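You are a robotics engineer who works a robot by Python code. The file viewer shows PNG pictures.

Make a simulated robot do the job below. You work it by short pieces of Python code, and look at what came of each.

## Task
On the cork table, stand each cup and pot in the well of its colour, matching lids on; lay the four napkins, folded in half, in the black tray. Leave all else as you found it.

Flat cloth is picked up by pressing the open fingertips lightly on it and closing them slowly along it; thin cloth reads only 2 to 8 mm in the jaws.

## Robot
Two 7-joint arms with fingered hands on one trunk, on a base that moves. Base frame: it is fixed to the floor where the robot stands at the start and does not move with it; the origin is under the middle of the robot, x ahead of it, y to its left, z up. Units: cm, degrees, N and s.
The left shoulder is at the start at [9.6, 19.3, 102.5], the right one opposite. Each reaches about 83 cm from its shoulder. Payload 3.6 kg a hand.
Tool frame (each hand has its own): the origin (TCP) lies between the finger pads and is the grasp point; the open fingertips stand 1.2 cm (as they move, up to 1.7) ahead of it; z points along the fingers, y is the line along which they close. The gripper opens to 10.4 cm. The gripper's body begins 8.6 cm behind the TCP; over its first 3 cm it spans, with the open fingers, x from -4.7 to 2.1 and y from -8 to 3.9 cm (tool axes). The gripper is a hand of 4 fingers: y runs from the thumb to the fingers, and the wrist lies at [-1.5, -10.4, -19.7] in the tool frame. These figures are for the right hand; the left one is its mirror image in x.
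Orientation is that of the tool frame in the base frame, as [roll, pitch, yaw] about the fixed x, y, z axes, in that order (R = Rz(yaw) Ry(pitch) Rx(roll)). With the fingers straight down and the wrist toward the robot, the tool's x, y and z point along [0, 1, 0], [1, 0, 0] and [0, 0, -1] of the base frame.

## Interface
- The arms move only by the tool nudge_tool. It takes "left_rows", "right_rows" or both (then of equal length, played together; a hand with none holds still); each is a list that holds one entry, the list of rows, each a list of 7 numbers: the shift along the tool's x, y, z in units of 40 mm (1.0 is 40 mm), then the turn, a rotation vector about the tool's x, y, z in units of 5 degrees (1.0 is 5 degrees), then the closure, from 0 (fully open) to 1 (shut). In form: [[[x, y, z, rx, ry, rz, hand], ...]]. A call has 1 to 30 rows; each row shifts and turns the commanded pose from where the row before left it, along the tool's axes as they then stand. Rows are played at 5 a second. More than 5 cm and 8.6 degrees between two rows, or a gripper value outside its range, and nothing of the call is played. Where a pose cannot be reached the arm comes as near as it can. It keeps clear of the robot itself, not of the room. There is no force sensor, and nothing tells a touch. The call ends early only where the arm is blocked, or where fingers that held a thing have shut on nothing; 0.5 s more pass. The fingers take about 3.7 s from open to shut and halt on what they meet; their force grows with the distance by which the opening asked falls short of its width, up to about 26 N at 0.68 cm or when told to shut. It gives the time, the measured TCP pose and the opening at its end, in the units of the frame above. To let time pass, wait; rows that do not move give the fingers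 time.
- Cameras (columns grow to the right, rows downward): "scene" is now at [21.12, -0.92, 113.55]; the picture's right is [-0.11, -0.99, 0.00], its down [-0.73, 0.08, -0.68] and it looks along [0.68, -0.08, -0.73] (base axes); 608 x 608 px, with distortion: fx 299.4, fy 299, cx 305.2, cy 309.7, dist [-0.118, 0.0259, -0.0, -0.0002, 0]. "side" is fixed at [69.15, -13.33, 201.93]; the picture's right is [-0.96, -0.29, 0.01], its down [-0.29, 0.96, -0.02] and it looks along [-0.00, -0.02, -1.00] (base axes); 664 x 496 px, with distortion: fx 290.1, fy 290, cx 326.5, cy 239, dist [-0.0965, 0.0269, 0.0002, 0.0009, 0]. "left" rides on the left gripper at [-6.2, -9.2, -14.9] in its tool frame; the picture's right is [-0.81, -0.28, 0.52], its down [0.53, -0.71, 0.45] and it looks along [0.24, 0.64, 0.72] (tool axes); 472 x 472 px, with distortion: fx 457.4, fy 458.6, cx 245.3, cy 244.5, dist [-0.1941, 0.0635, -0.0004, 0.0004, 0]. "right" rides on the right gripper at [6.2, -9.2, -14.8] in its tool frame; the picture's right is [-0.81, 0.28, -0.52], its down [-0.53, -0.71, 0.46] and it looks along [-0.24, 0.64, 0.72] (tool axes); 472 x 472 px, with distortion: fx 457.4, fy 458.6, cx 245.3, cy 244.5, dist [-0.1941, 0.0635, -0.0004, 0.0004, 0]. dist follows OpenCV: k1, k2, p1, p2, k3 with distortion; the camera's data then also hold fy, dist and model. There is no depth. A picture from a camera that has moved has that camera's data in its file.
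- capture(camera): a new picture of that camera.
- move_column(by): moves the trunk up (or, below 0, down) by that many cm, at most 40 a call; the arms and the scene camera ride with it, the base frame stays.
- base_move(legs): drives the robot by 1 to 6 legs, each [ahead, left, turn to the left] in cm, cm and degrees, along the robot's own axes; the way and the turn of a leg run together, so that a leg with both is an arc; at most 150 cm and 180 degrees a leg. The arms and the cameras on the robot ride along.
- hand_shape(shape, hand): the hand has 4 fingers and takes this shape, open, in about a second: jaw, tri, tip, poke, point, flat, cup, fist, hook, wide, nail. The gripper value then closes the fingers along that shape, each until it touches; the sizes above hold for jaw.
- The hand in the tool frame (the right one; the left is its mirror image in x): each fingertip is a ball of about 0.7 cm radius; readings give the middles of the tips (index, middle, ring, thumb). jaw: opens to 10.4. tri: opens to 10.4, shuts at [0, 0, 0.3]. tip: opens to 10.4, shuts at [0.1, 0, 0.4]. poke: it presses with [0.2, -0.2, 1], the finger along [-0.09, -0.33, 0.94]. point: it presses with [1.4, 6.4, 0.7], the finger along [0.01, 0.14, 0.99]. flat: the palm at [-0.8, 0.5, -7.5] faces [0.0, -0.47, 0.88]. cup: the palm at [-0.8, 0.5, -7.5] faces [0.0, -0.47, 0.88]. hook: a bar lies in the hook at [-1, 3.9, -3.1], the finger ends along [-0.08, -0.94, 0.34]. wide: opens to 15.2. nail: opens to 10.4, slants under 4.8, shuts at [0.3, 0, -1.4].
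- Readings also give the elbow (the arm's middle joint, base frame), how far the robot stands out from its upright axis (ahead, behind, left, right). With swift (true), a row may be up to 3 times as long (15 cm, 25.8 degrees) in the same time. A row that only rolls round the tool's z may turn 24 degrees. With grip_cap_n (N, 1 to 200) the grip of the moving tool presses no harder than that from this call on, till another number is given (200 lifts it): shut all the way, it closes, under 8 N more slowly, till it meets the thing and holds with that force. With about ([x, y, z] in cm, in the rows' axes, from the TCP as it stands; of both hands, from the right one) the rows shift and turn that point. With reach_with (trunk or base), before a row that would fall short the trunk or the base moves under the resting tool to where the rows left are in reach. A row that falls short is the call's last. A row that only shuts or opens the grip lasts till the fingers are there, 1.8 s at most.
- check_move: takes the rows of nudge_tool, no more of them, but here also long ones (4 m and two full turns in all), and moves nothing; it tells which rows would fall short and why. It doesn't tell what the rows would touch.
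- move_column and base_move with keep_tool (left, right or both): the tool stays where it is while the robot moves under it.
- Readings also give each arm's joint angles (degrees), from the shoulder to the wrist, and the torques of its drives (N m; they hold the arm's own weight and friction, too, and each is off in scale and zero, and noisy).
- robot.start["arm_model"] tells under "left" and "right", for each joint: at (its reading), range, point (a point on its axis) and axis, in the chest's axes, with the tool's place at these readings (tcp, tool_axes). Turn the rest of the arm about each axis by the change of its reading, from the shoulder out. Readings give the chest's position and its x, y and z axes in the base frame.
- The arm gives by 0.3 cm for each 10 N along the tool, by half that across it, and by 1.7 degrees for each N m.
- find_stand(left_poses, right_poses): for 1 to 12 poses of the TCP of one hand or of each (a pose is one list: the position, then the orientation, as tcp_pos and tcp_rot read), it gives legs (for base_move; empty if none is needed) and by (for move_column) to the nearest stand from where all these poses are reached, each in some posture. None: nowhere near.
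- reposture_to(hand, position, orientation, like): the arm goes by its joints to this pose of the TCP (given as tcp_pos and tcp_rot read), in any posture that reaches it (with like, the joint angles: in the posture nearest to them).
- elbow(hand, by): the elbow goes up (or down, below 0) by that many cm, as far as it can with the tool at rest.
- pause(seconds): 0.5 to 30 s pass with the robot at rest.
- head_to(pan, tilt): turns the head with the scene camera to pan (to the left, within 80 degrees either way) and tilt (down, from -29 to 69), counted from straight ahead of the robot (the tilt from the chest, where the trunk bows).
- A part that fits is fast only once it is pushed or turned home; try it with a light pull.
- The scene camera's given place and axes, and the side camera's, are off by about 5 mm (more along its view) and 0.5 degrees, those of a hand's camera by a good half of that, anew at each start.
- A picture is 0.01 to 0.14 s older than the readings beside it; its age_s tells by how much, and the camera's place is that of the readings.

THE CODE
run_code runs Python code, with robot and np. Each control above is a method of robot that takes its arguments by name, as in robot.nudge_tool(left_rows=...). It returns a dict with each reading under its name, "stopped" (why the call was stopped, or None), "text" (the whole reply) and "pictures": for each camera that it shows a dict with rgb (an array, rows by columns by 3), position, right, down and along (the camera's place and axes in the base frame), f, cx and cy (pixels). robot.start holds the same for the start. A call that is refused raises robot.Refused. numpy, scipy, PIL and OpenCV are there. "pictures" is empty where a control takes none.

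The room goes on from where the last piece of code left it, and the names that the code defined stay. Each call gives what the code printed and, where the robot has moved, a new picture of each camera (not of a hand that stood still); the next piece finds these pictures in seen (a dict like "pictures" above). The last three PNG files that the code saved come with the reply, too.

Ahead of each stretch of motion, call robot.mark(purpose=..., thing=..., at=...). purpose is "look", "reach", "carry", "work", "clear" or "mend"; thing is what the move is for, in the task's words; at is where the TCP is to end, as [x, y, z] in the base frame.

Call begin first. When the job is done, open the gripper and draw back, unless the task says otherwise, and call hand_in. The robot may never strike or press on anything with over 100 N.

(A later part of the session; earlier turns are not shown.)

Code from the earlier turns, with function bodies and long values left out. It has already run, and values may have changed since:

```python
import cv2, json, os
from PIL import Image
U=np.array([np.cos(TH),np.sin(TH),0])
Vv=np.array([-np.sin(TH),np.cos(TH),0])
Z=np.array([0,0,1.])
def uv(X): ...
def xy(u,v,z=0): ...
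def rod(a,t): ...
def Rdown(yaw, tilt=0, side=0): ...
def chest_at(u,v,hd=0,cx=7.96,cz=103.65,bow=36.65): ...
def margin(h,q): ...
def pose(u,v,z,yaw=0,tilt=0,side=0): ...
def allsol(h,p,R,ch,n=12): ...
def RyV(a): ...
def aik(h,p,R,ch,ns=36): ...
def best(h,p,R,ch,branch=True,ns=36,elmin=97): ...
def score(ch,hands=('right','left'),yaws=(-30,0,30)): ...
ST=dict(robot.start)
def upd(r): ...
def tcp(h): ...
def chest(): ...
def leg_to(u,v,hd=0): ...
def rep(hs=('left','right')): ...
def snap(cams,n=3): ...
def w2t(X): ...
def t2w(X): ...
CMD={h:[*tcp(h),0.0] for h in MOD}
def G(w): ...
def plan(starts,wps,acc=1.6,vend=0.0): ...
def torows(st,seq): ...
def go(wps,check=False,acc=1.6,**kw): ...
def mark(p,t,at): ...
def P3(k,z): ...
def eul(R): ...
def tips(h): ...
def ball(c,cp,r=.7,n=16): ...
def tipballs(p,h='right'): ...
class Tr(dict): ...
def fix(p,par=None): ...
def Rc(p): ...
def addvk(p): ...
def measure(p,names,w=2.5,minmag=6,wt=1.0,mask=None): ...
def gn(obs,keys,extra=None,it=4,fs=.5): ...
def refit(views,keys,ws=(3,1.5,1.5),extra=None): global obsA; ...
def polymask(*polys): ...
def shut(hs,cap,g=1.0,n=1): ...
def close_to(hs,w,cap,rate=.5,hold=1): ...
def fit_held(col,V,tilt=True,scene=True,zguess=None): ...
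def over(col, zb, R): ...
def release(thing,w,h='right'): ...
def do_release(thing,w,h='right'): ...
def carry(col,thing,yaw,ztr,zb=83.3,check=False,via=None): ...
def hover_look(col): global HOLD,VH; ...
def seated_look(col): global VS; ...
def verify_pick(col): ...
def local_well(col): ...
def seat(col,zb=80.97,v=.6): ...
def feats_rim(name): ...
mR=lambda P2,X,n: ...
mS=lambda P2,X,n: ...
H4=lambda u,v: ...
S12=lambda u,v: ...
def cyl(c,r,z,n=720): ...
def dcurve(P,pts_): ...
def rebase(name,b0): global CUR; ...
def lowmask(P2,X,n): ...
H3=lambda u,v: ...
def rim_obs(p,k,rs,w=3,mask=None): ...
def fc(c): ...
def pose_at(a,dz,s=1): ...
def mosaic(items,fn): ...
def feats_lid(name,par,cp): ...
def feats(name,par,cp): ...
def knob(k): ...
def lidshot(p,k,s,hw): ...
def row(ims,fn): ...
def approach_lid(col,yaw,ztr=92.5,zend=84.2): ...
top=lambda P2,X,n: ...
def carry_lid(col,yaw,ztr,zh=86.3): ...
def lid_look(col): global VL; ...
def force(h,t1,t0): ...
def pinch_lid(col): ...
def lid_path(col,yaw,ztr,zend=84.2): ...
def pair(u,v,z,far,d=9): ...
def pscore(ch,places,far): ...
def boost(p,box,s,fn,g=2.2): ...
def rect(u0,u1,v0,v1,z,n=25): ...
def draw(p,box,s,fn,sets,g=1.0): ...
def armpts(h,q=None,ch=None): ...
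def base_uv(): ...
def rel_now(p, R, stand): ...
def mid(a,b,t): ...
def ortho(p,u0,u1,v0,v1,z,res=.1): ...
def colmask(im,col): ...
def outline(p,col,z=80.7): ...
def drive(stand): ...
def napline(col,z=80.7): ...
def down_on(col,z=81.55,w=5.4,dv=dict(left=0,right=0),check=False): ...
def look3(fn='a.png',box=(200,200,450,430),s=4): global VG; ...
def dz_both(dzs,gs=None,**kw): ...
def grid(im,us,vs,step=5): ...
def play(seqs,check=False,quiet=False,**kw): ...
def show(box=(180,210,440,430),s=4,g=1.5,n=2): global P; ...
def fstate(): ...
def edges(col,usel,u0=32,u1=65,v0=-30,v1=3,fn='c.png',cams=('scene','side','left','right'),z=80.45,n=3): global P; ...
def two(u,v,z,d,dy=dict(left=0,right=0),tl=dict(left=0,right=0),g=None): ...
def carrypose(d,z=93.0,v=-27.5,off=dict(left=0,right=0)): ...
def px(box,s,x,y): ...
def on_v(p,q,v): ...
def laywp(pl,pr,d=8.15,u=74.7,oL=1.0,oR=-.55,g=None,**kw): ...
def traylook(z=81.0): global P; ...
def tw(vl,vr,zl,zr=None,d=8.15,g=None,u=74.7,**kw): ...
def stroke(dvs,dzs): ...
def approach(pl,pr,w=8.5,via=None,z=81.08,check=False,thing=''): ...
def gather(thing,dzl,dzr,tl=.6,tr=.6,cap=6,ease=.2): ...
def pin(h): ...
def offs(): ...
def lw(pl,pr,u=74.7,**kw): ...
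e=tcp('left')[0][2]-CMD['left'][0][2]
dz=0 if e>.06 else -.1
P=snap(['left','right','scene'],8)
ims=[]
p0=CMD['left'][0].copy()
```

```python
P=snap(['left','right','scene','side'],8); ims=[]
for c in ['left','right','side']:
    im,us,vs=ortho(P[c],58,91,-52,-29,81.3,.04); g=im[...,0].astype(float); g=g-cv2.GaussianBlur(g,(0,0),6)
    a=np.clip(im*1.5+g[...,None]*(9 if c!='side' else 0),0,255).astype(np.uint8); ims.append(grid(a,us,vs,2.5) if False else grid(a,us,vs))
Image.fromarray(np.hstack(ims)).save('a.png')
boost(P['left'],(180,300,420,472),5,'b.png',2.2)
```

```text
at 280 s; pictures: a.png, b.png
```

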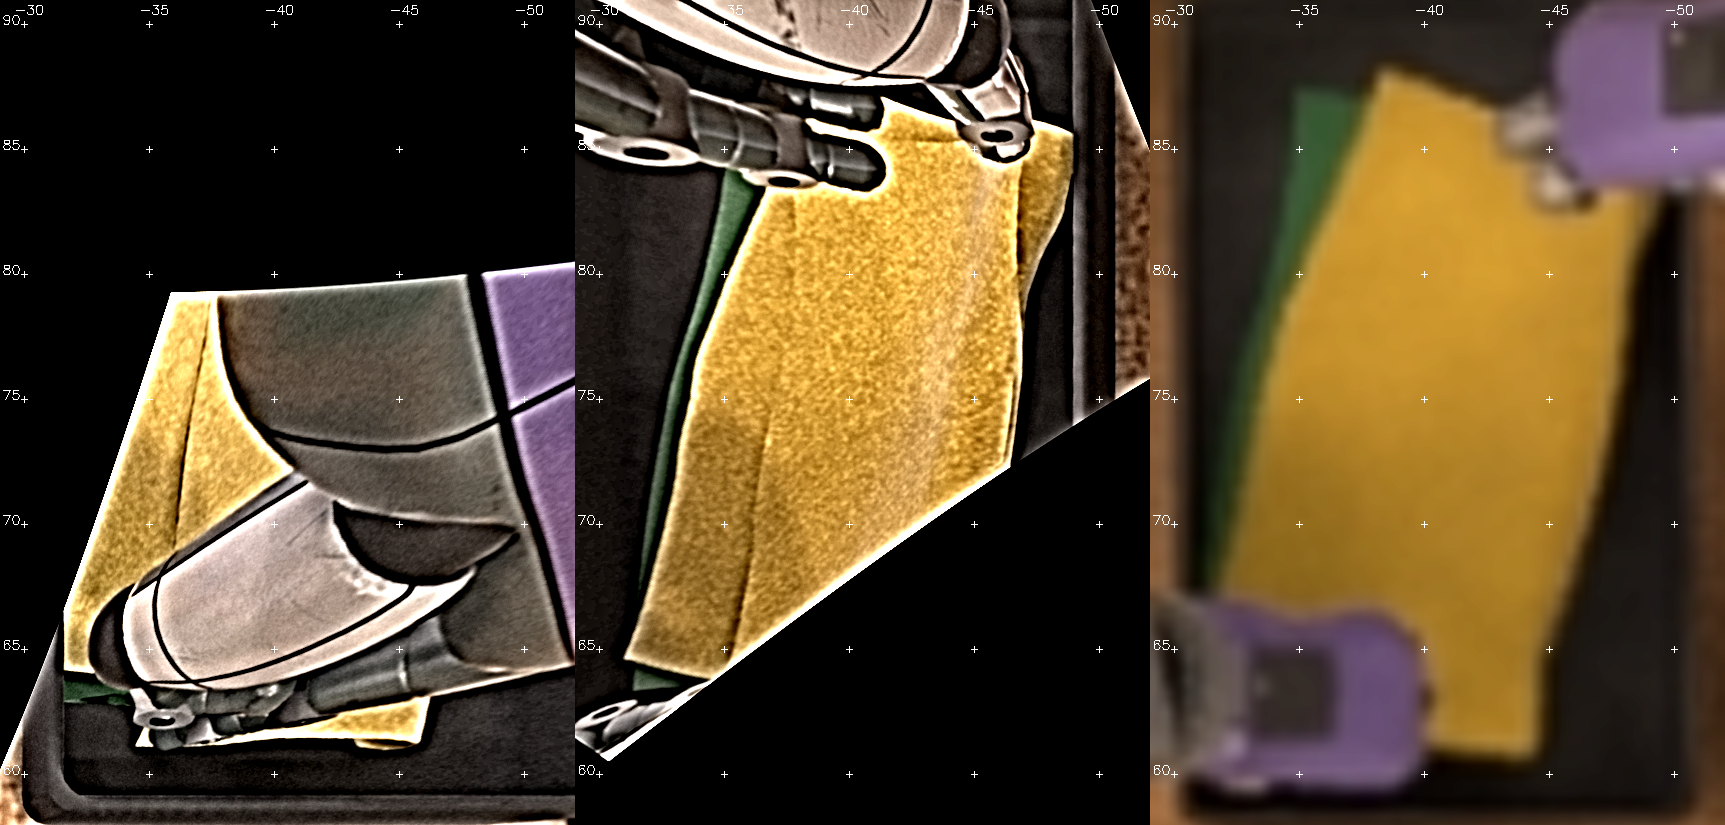

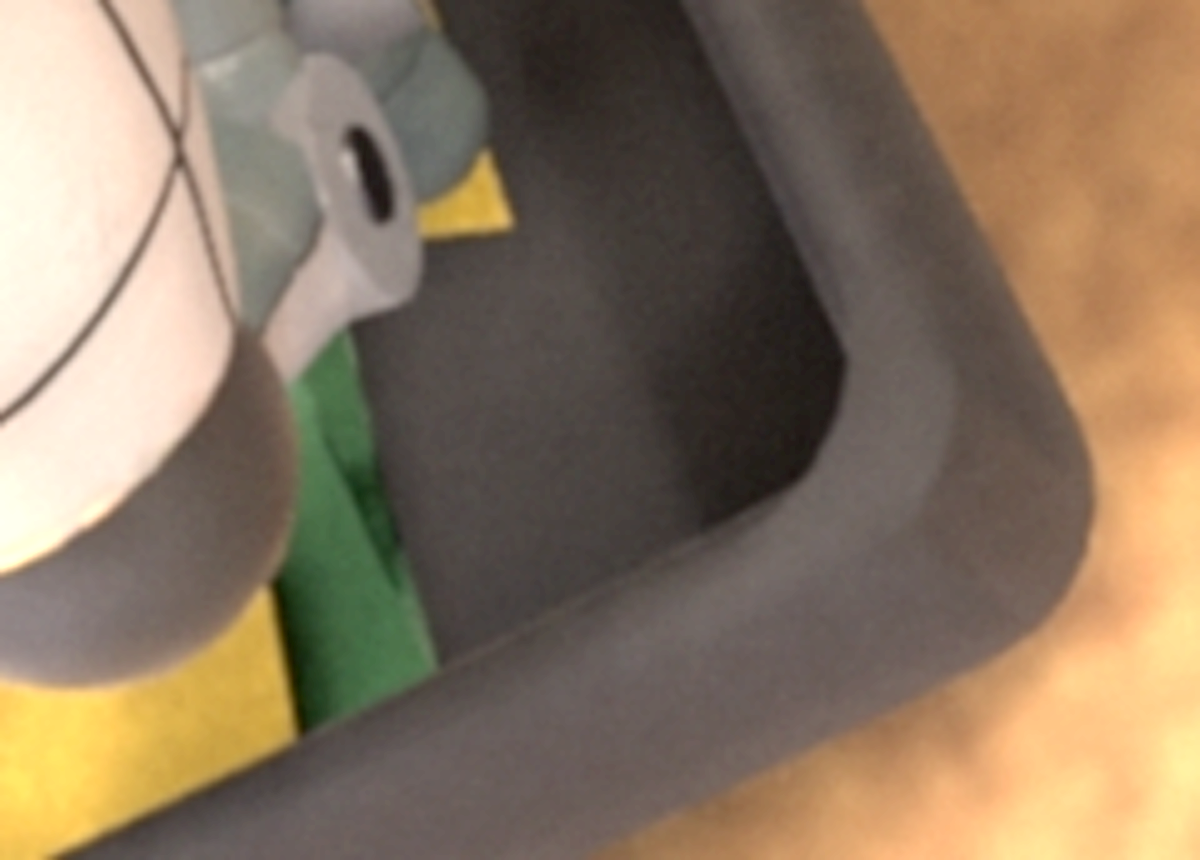

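```python
mark('mend','yellow napkin',xy(73,-34.1,82))
Tr=w2t(xy(73,-34.1,82.3))
wps=[dict(right=(w2t(xy(74.5,-36,86.6)),Rdown(90),1.0),left=(CMD['left'][0]-.08*Z,None,None),v=2.0,b=1.5),dict(right=(Tr+[0,0,1],None,None),v=1.2,b=.3),dict(right=(Tr,None,None),v=.4)]
r=go(wps,check=True)
if 'every row is in reach' in r['text']:
    go(wps,grip_cap_n=6)
    for k in range(5):
        if tcp('right')[0][2]-CMD['right'][0][2]>.1: break
        play({'right':[(CMD['right'][0]-.17*Z,CMD['right'][1],1.0)]})
    rep(['left','right']); print([uv(t).round(2) for t in tips('right')]); traylook(81.2)
```

```text
14 rows; every row is in reach
left fingertips at the last pose, as now bent (base frame): [[69.3, -15.9, 81.2], [70.3, -15.3, 86.2], [71.7, -14.5, 87.0], [68.9, -15.8, 85.6]]
right fingertips at the last pose, as now bent (base frame): [[78.5, -9.6, 81.8], [80.0, -9.1, 81.8], [82.4, -11.1, 87.7], [80.4, -13.1, 81.9]]
left rows 14 err [ 0.08 -0.03  0.17] [-0.1 -0.2 -0.1]
right rows 14 err [ 0.07  0.01 -0.07] [0.1 0.2 0. ]
right rows 1 err [ 0.06 -0.02 -0.03] [0.3 0.2 0. ]
right rows 1 err [ 0.03 -0.03 -0.03] [0.3 0.2 0. ]
right rows 1 err [0.03 0.   0.13] [0.3 0.2 0. ]
t 285.7 stopped None base [ 18.88 -27.84] 9.9 chest [33.32, -17.42, 103.77]
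left [ 61.83 -35.66  81.49] yaw -90.1 zaxis [0.002, -0.002, -1.0] w 0.0 q [127.8, 13.4, -93.8, 102.0, 99.2, -50.1, -14.8]
right [ 73.   -34.16  81.92] yaw 90.0 zaxis [-0.002, 0.005, -1.0] w 0.0 q [107.5, 54.9, -66.1, 100.4, 103.9, -70.4, -39.7]
[array([ 72.2 , -34.04,  81.68]), array([ 73.96, -33.94,  81.65]), array([ 75.53, -34.52,  88.53]), array([ 73.16, -34.6 ,  81.6 ])]
at 286 s; pictures: scene, right, side, a.png, b.png
```

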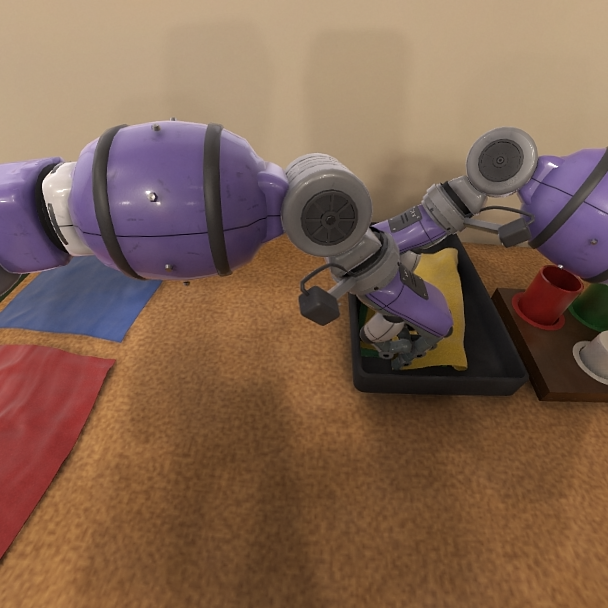

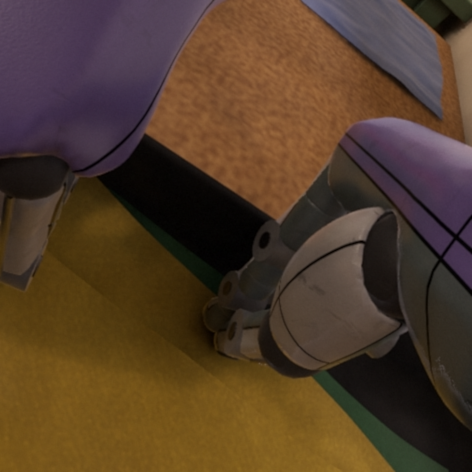

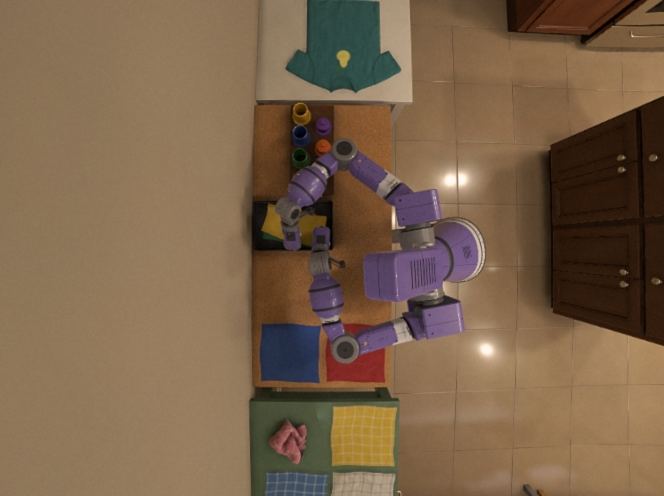

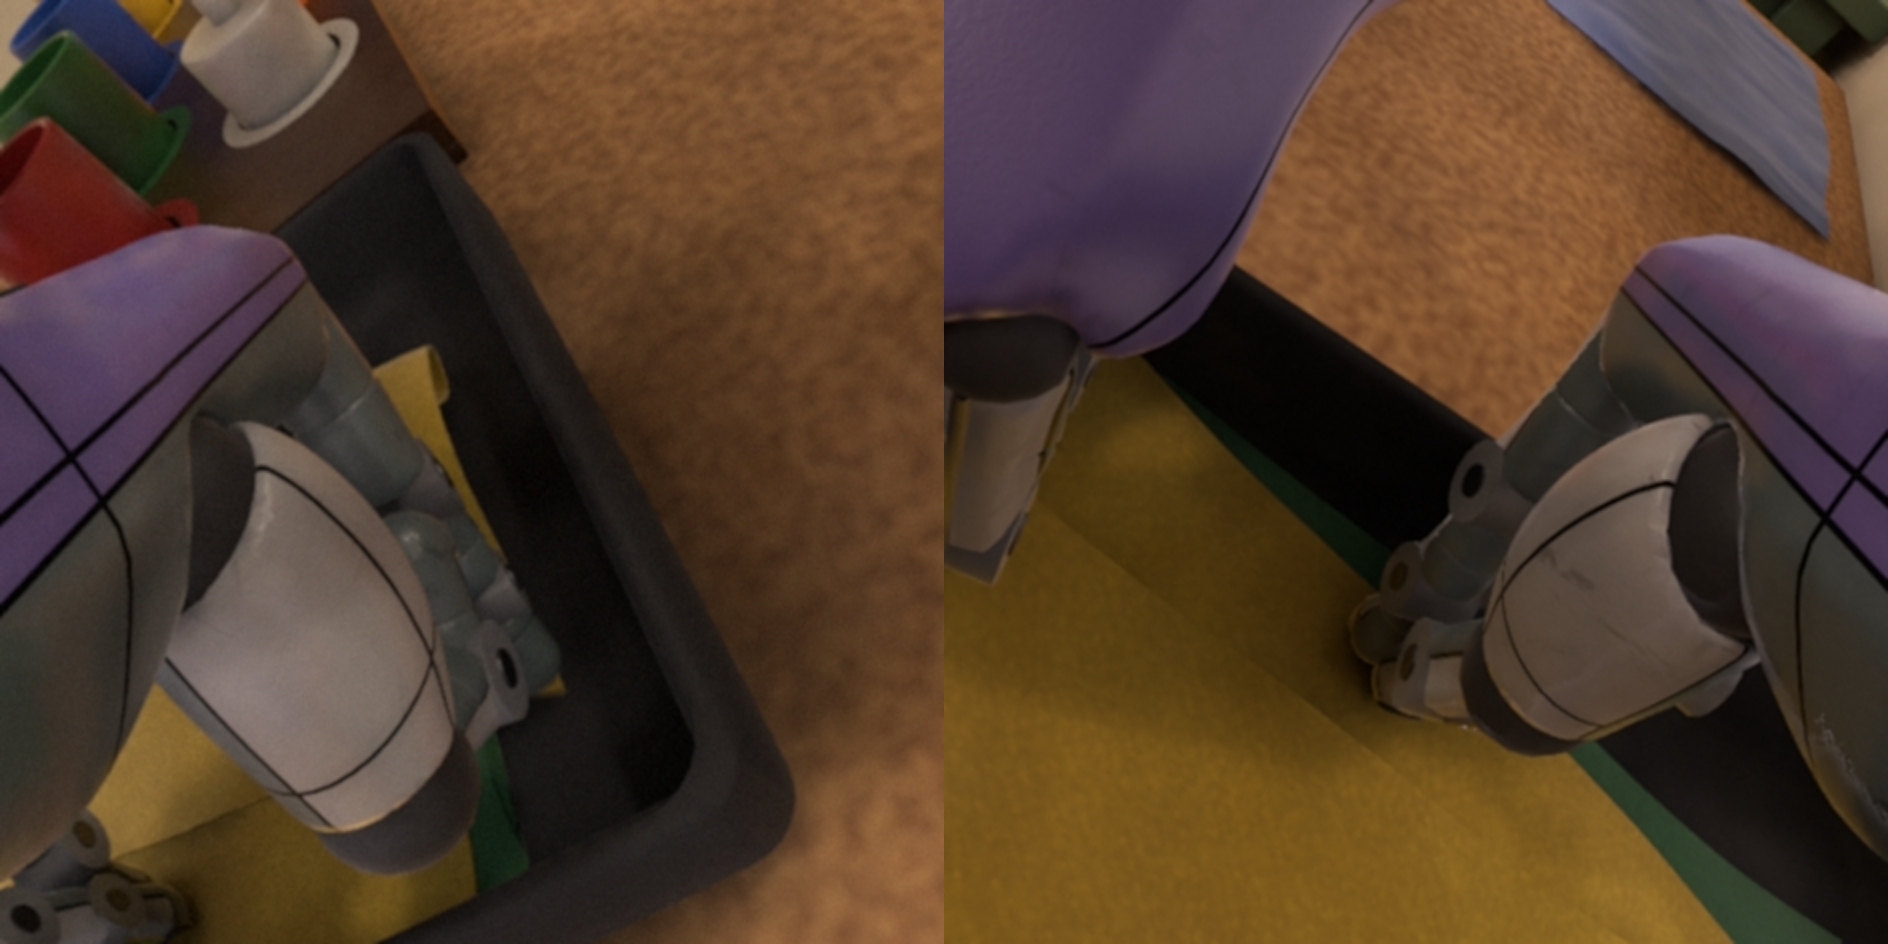

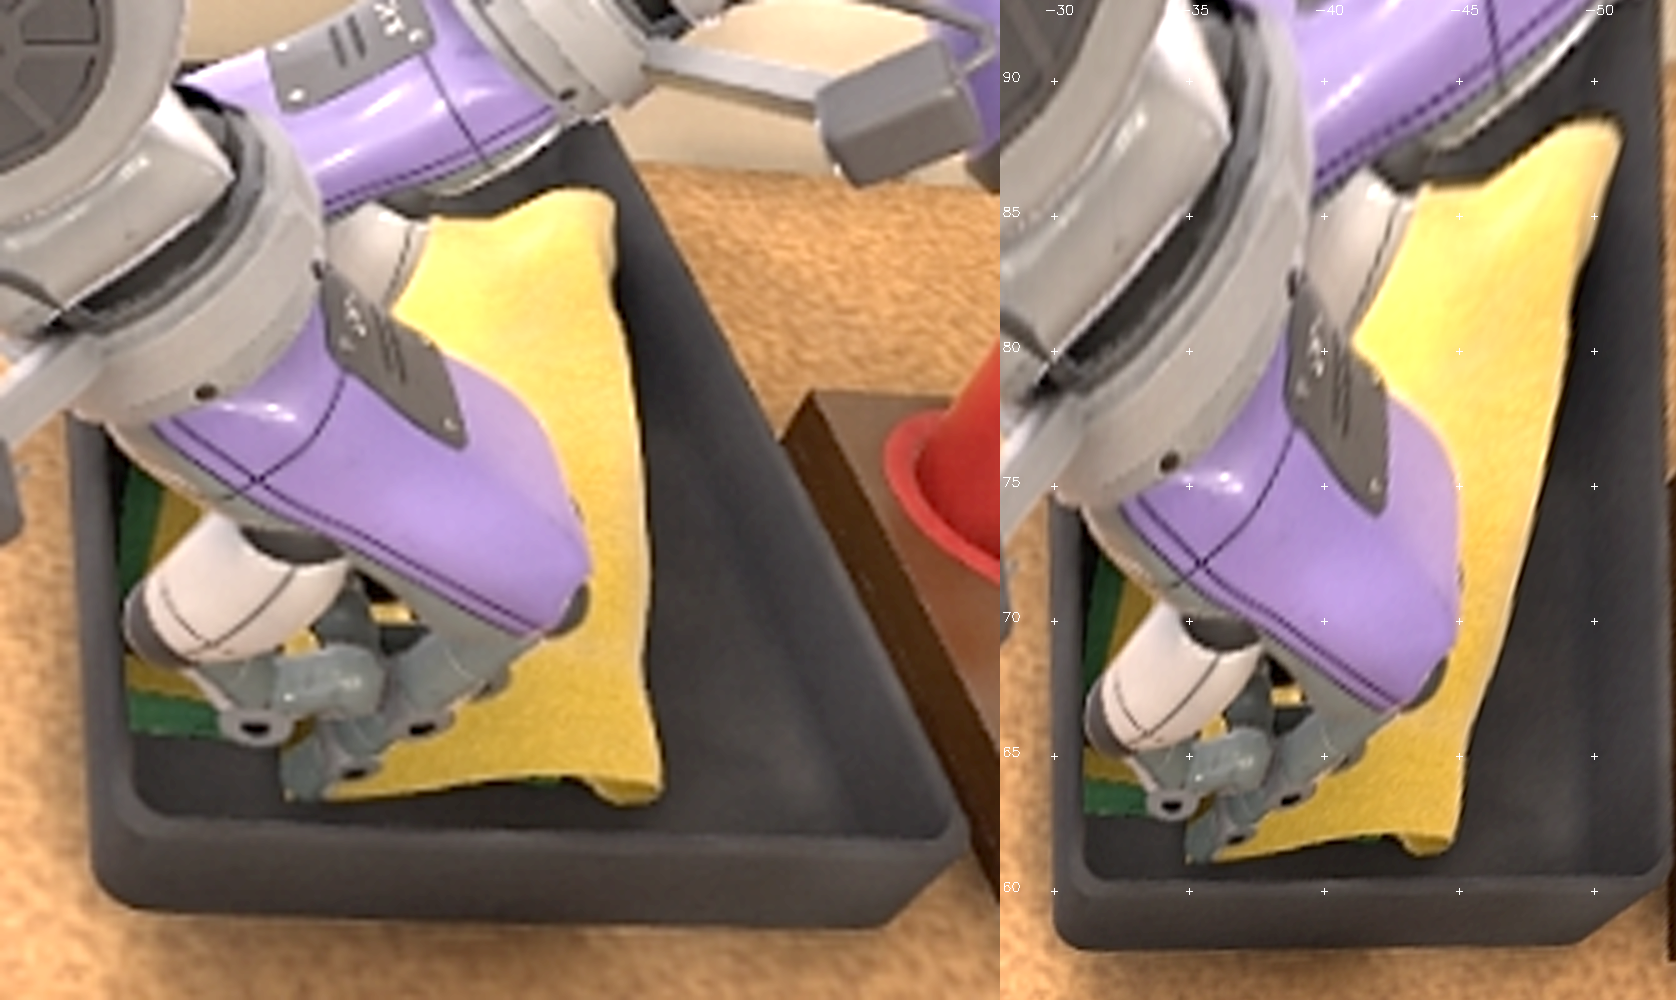

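```python
def spin(h,piv,deg,n):
    c=w2t(xy(*piv,0)); p,R,g=CMD[h]; seq=[]
    for a in np.radians(deg)*(1-np.cos(np.linspace(0,np.pi,n+1)[1:]))/2:
        Q=rod([0,0,1],a); seq.append((c+Q@(p-c),Q@R,g))
    return seq
s=spin('right',(86,-48.5),5.2,6); mark('mend','yellow napkin',s[-1][0]); print(uv(s[-1][0]))
play({'right':s}); rep(['left','right']); print(uv(tips('left')[0]).round(2)); traylook(81.2)
```

```text
[ 71.72 -35.4   81.79]
right rows 6 err [0.09 0.02 0.11] [ 0.1 -0.1  0. ]
t 288.1 stopped None base [ 18.88 -27.84] 9.9 chest [33.32, -17.42, 103.77]
left [ 61.82 -35.67  81.69] yaw -90.1 zaxis [0.003, -0.003, -1.0] w 0.0 q [127.9, 13.4, -93.7, 102.1, 99.3, -50.1, -14.8]
right [ 71.81 -35.38  81.9 ] yaw 95.2 zaxis [0.002, 0.002, -1.0] w 0.0 q [106.7, 56.5, -65.1, 101.3, 106.6, -72.9, -45.5]
[ 61.66 -35.71  81.45]
at 288 s; pictures: scene, right, side, a.png, b.png
```

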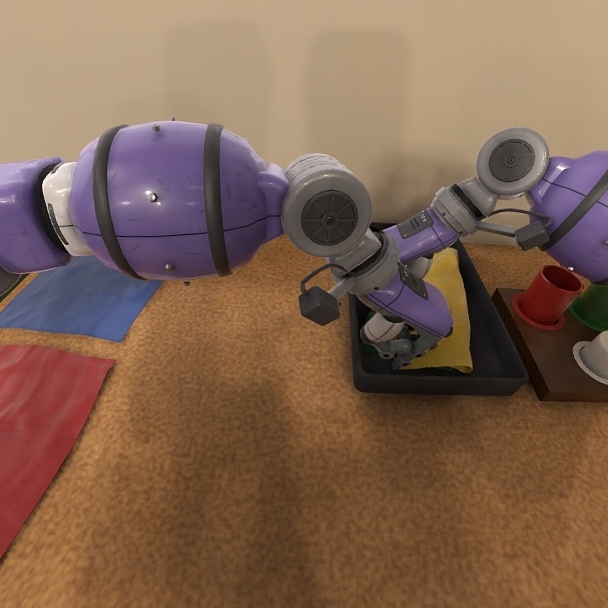

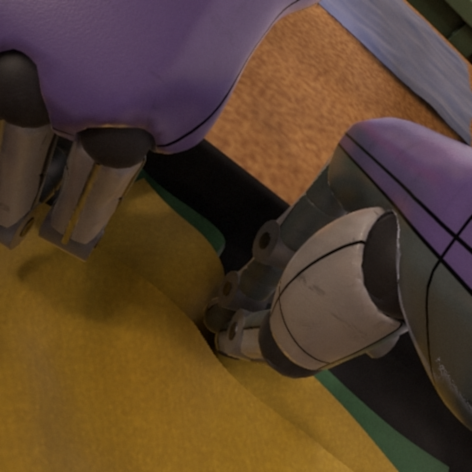

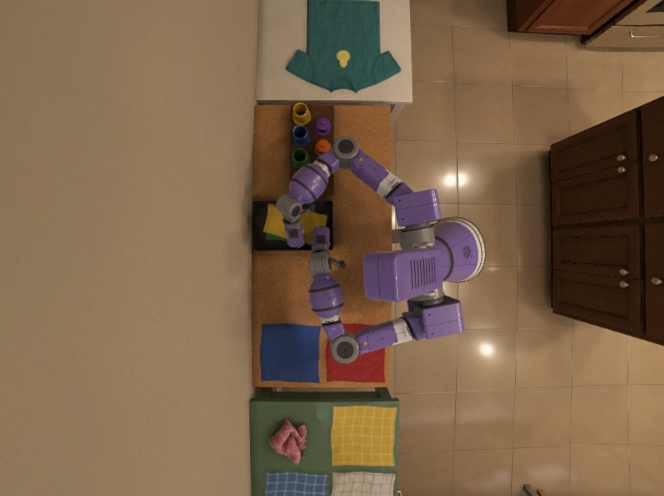

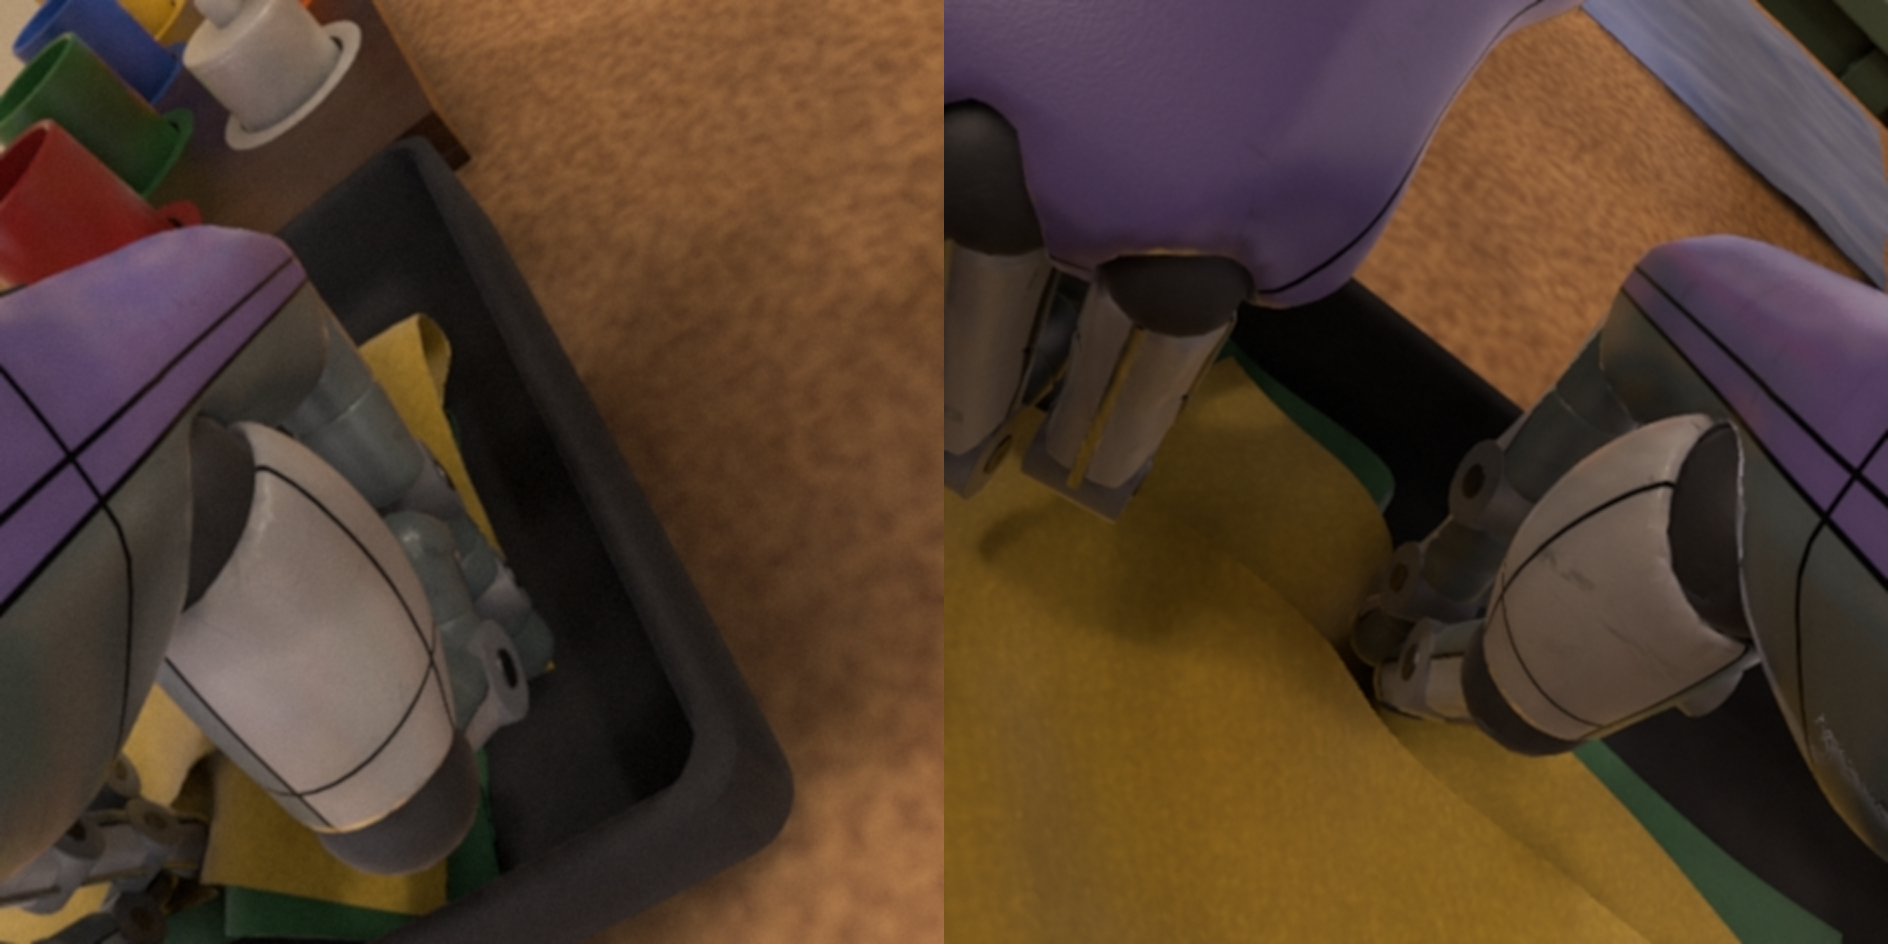

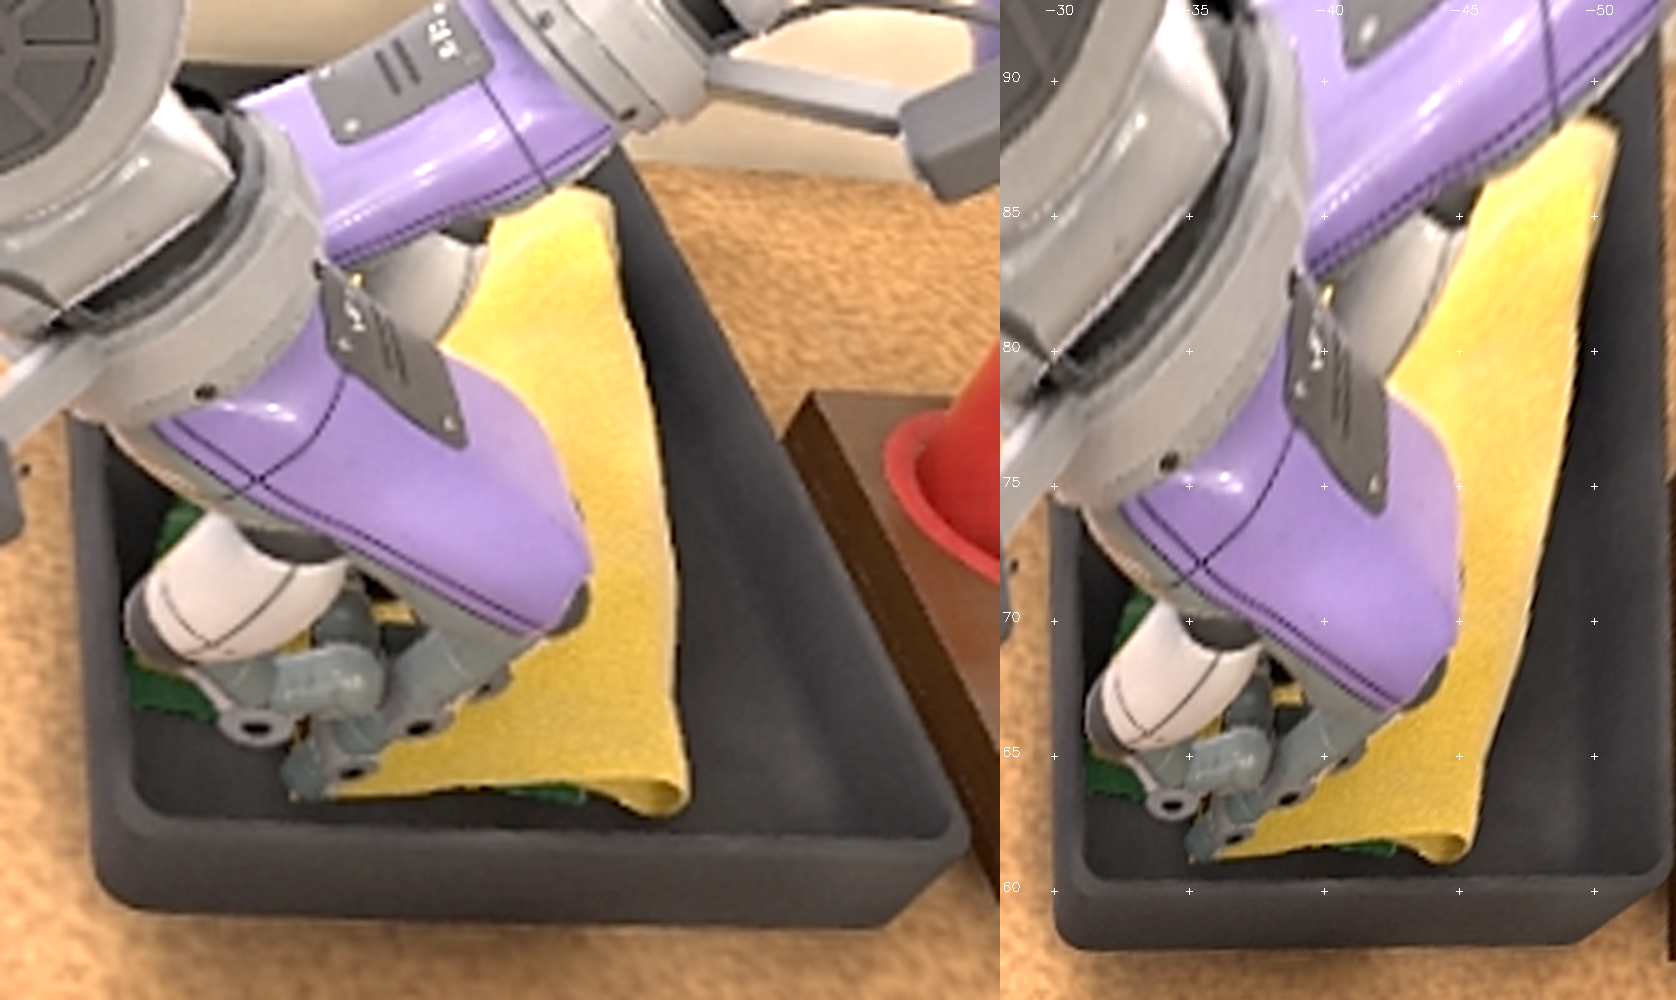

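```python
s=spin('right',(86,-48.5),-5.6,6); mark('mend','yellow napkin',s[-1][0])
play({'right':s}); rep(['left','right']); print(uv(tips('left')[0]).round(2)); traylook(81.2)
boost(P['left'],(180,280,420,472),5,'c.png',2.2)
```

```text
right rows 6 err [-0.02 -0.09  0.11] [-0.   0.1  0. ]
t 289.8 stopped None base [ 18.88 -27.84] 9.9 chest [33.3, -17.43, 103.72]
left [ 61.8  -35.66  81.7 ] yaw -90.1 zaxis [0.003, -0.002, -1.0] w 0.0 q [128.0, 13.4, -93.6, 102.1, 99.3, -50.2, -14.7]
right [ 73.05 -34.16  81.9 ] yaw 89.6 zaxis [-0.002, 0.0, -1.0] w 0.0 q [108.9, 55.0, -67.8, 100.4, 104.1, -69.7, -39.3]
[ 61.64 -35.7   81.46]
at 290 s; pictures: scene, right, side, a.png, b.png, c.png
```

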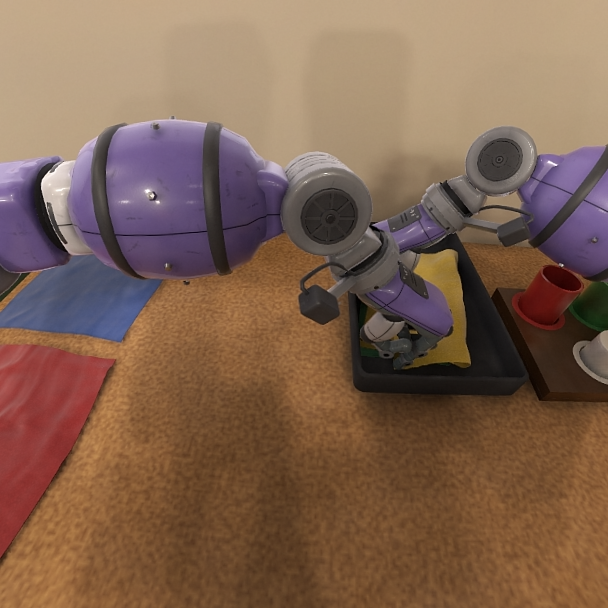

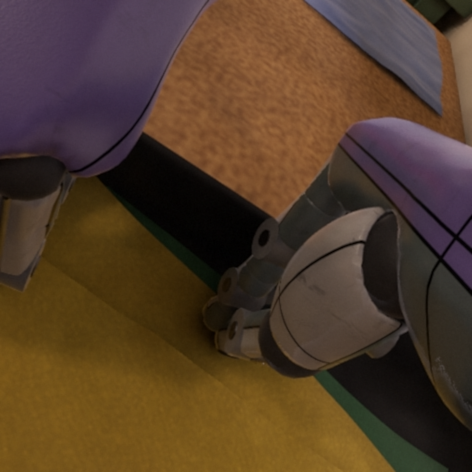

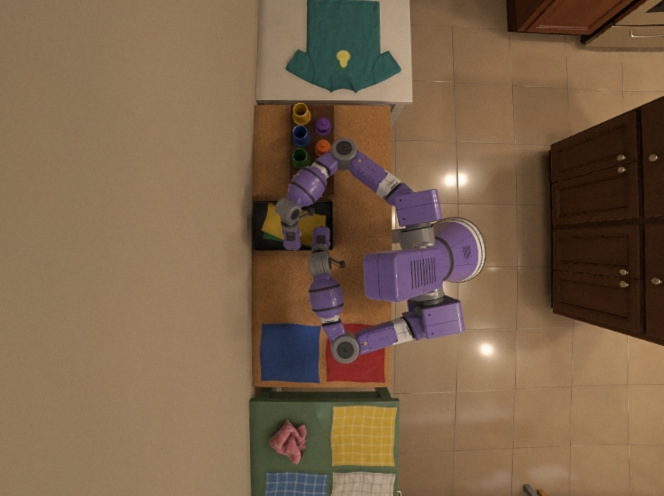

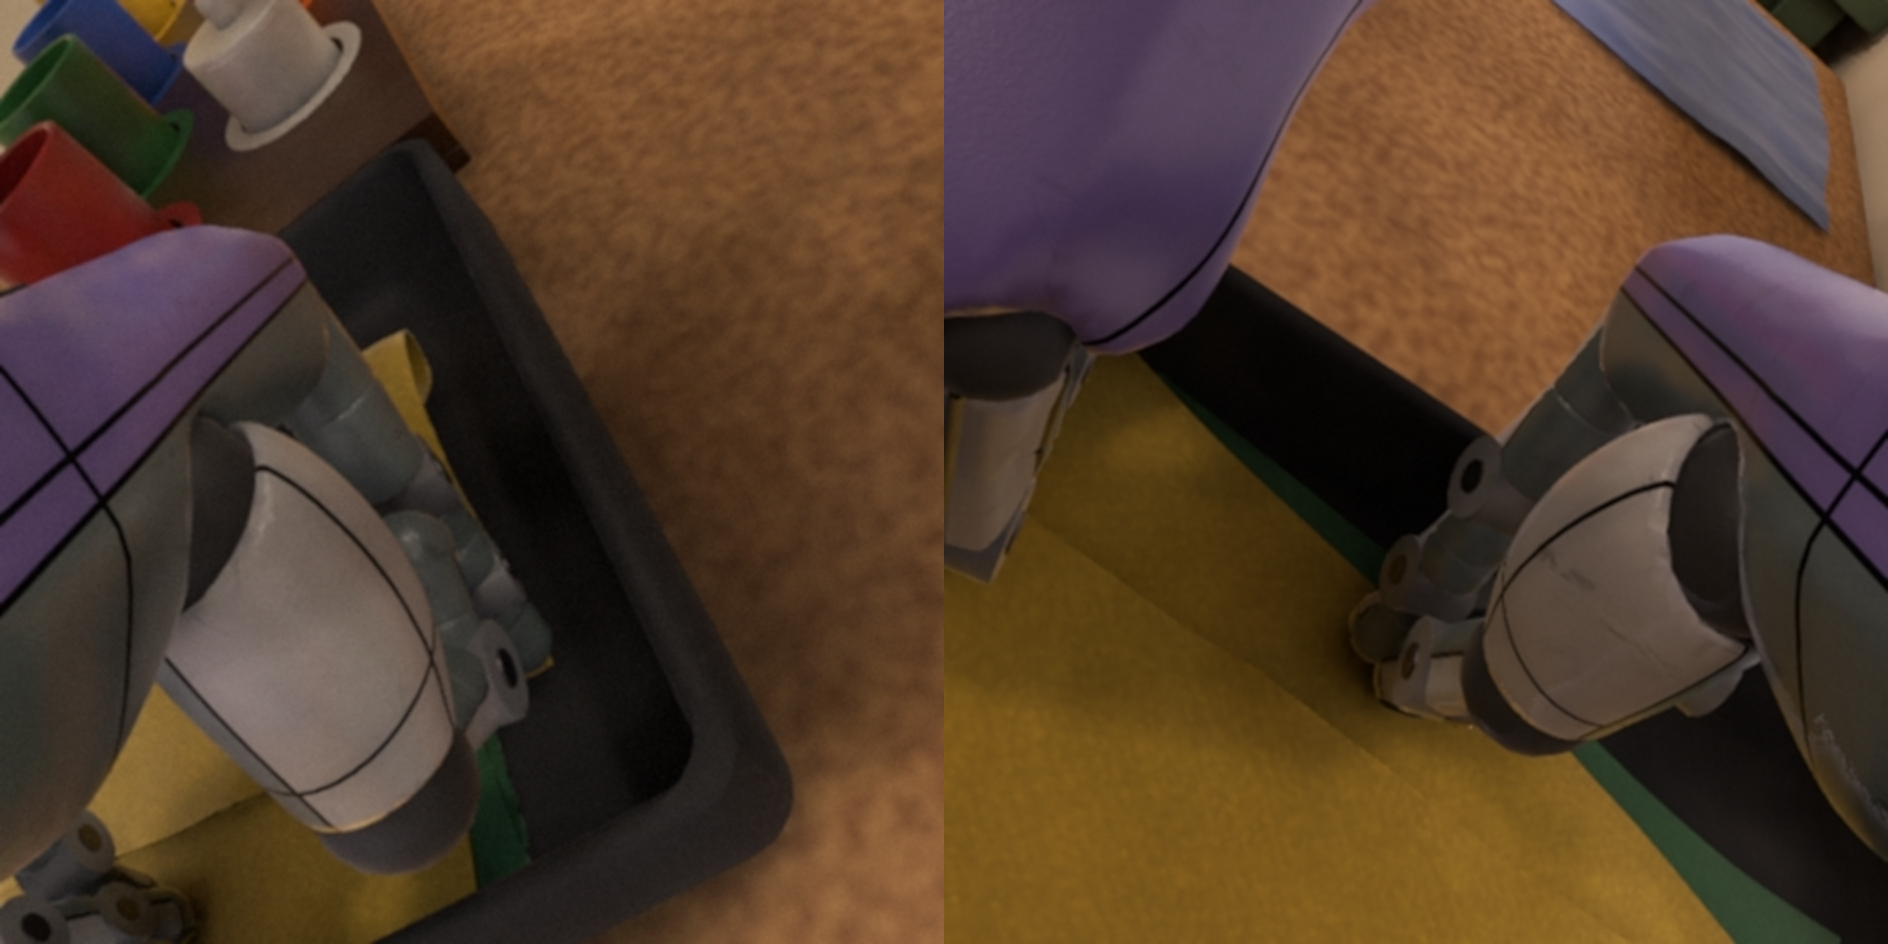

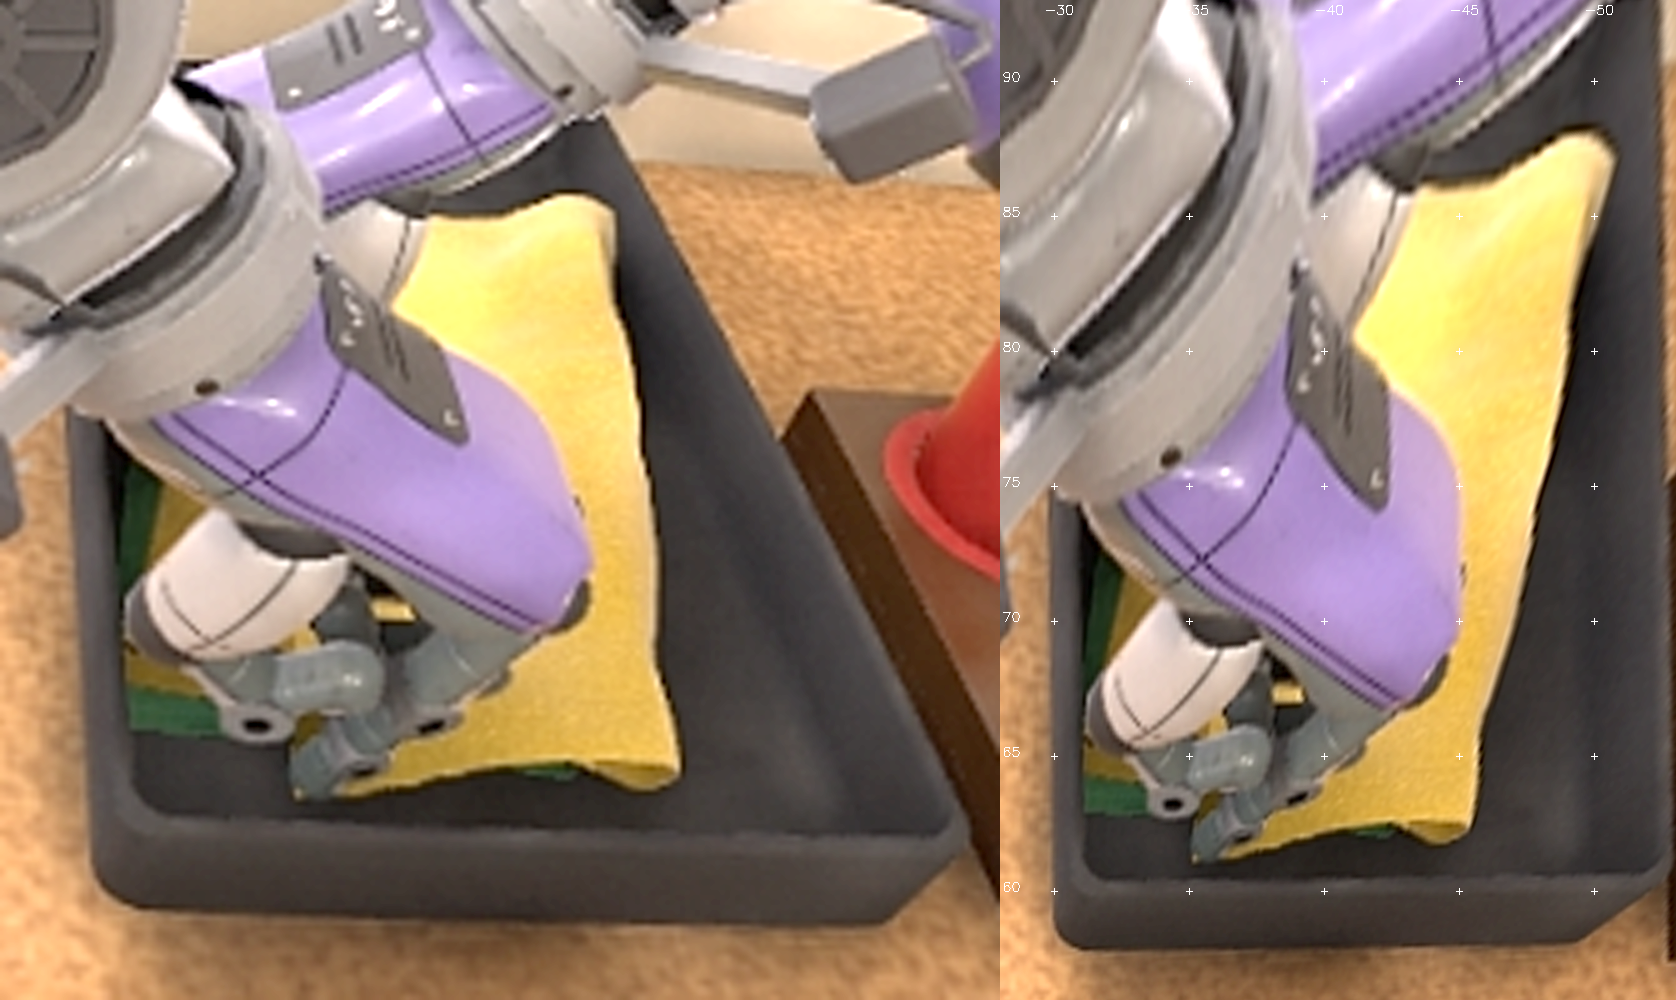

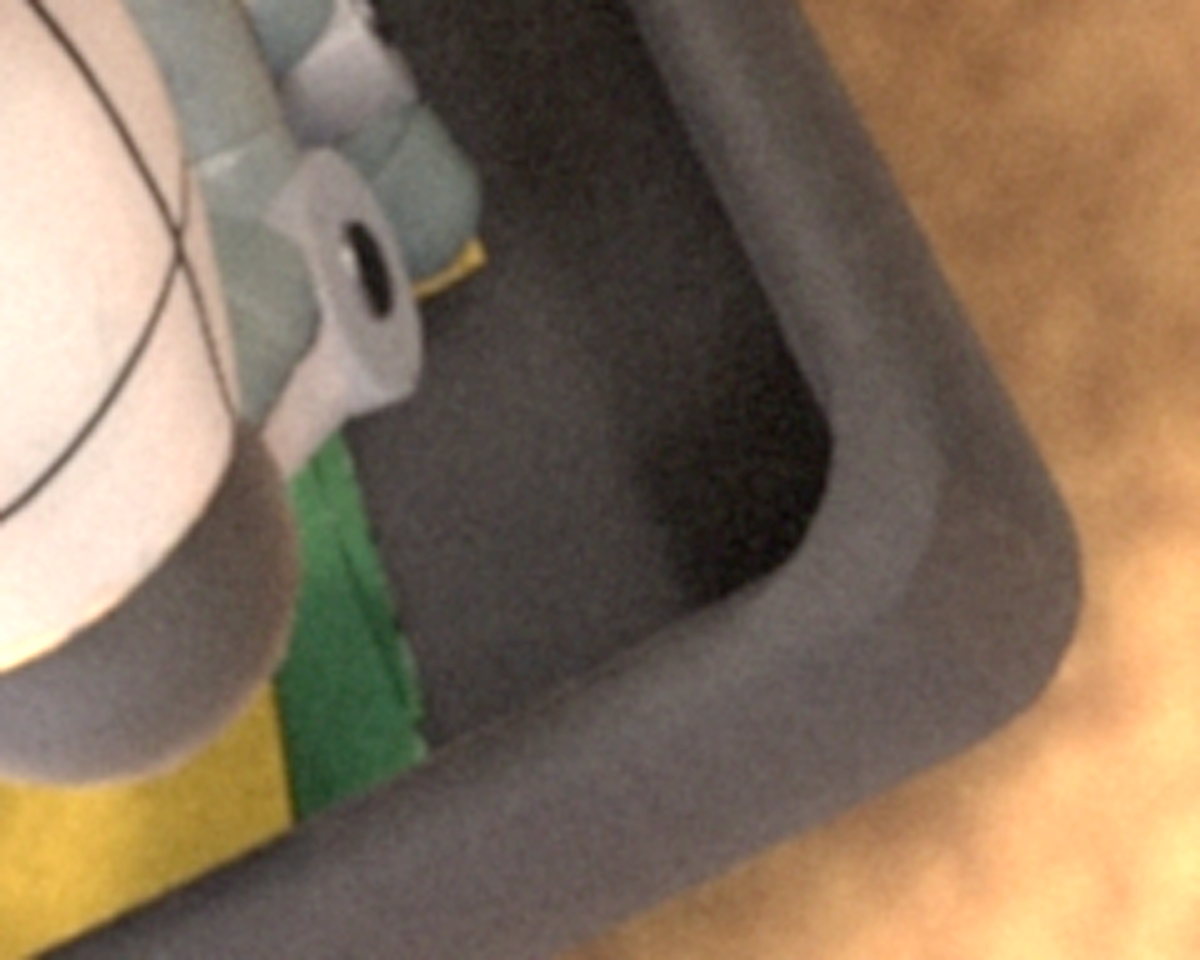

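```python
mark('mend','yellow napkin',xy(80,-38.5,82))
R0=Rdown(90)
go([dict(right=(CMD['right'][0]+1.3*Z,None,None),v=1.0,b=.6),dict(right=(w2t(xy(78.5,-40.3,84.0)),R0,None),v=1.8,b=.8),dict(right=(w2t(xy(79,-40.8,82.4)),None,None),v=.9),dict(right=(w2t(xy(79,-40.8,81.85)),None,None),v=.3)])
if tcp('right')[0][2]-CMD['right'][0][2]<.08: play({'right':[(CMD['right'][0]-.12*Z,CMD['right'][1],1.0)]})
s=spin('right',(61.6,-35.7),8.5,7); s=[(p,R0,g) for p,R,g in s]
play({'right':s}); rep(['left','right']); traylook(81.2)
```

```text
right rows 10 err [ 0.06 -0.06  0.03] [-0.  -0.   0.1]
right rows 1 err [ 0.08 -0.06  0.16] [-0.  -0.   0.1]
right rows 7 err [ 0.02 -0.11  0.16] [-0.1 -0.   0.1]
t 294.7 stopped None base [ 18.88 -27.84] 9.9 chest [33.3, -17.41, 103.76]
left [ 61.79 -35.66  81.66] yaw -90.1 zaxis [0.003, -0.003, -1.0] w 0.0 q [127.9, 13.4, -93.7, 102.1, 99.3, -50.1, -14.7]
right [ 79.55 -38.34  81.89] yaw 90.1 zaxis [0.0, -0.002, -1.0] w 0.0 q [110.5, 50.5, -66.3, 80.4, 107.7, -76.9, -54.5]
at 295 s; pictures: scene, right, side, a.png, b.png
```

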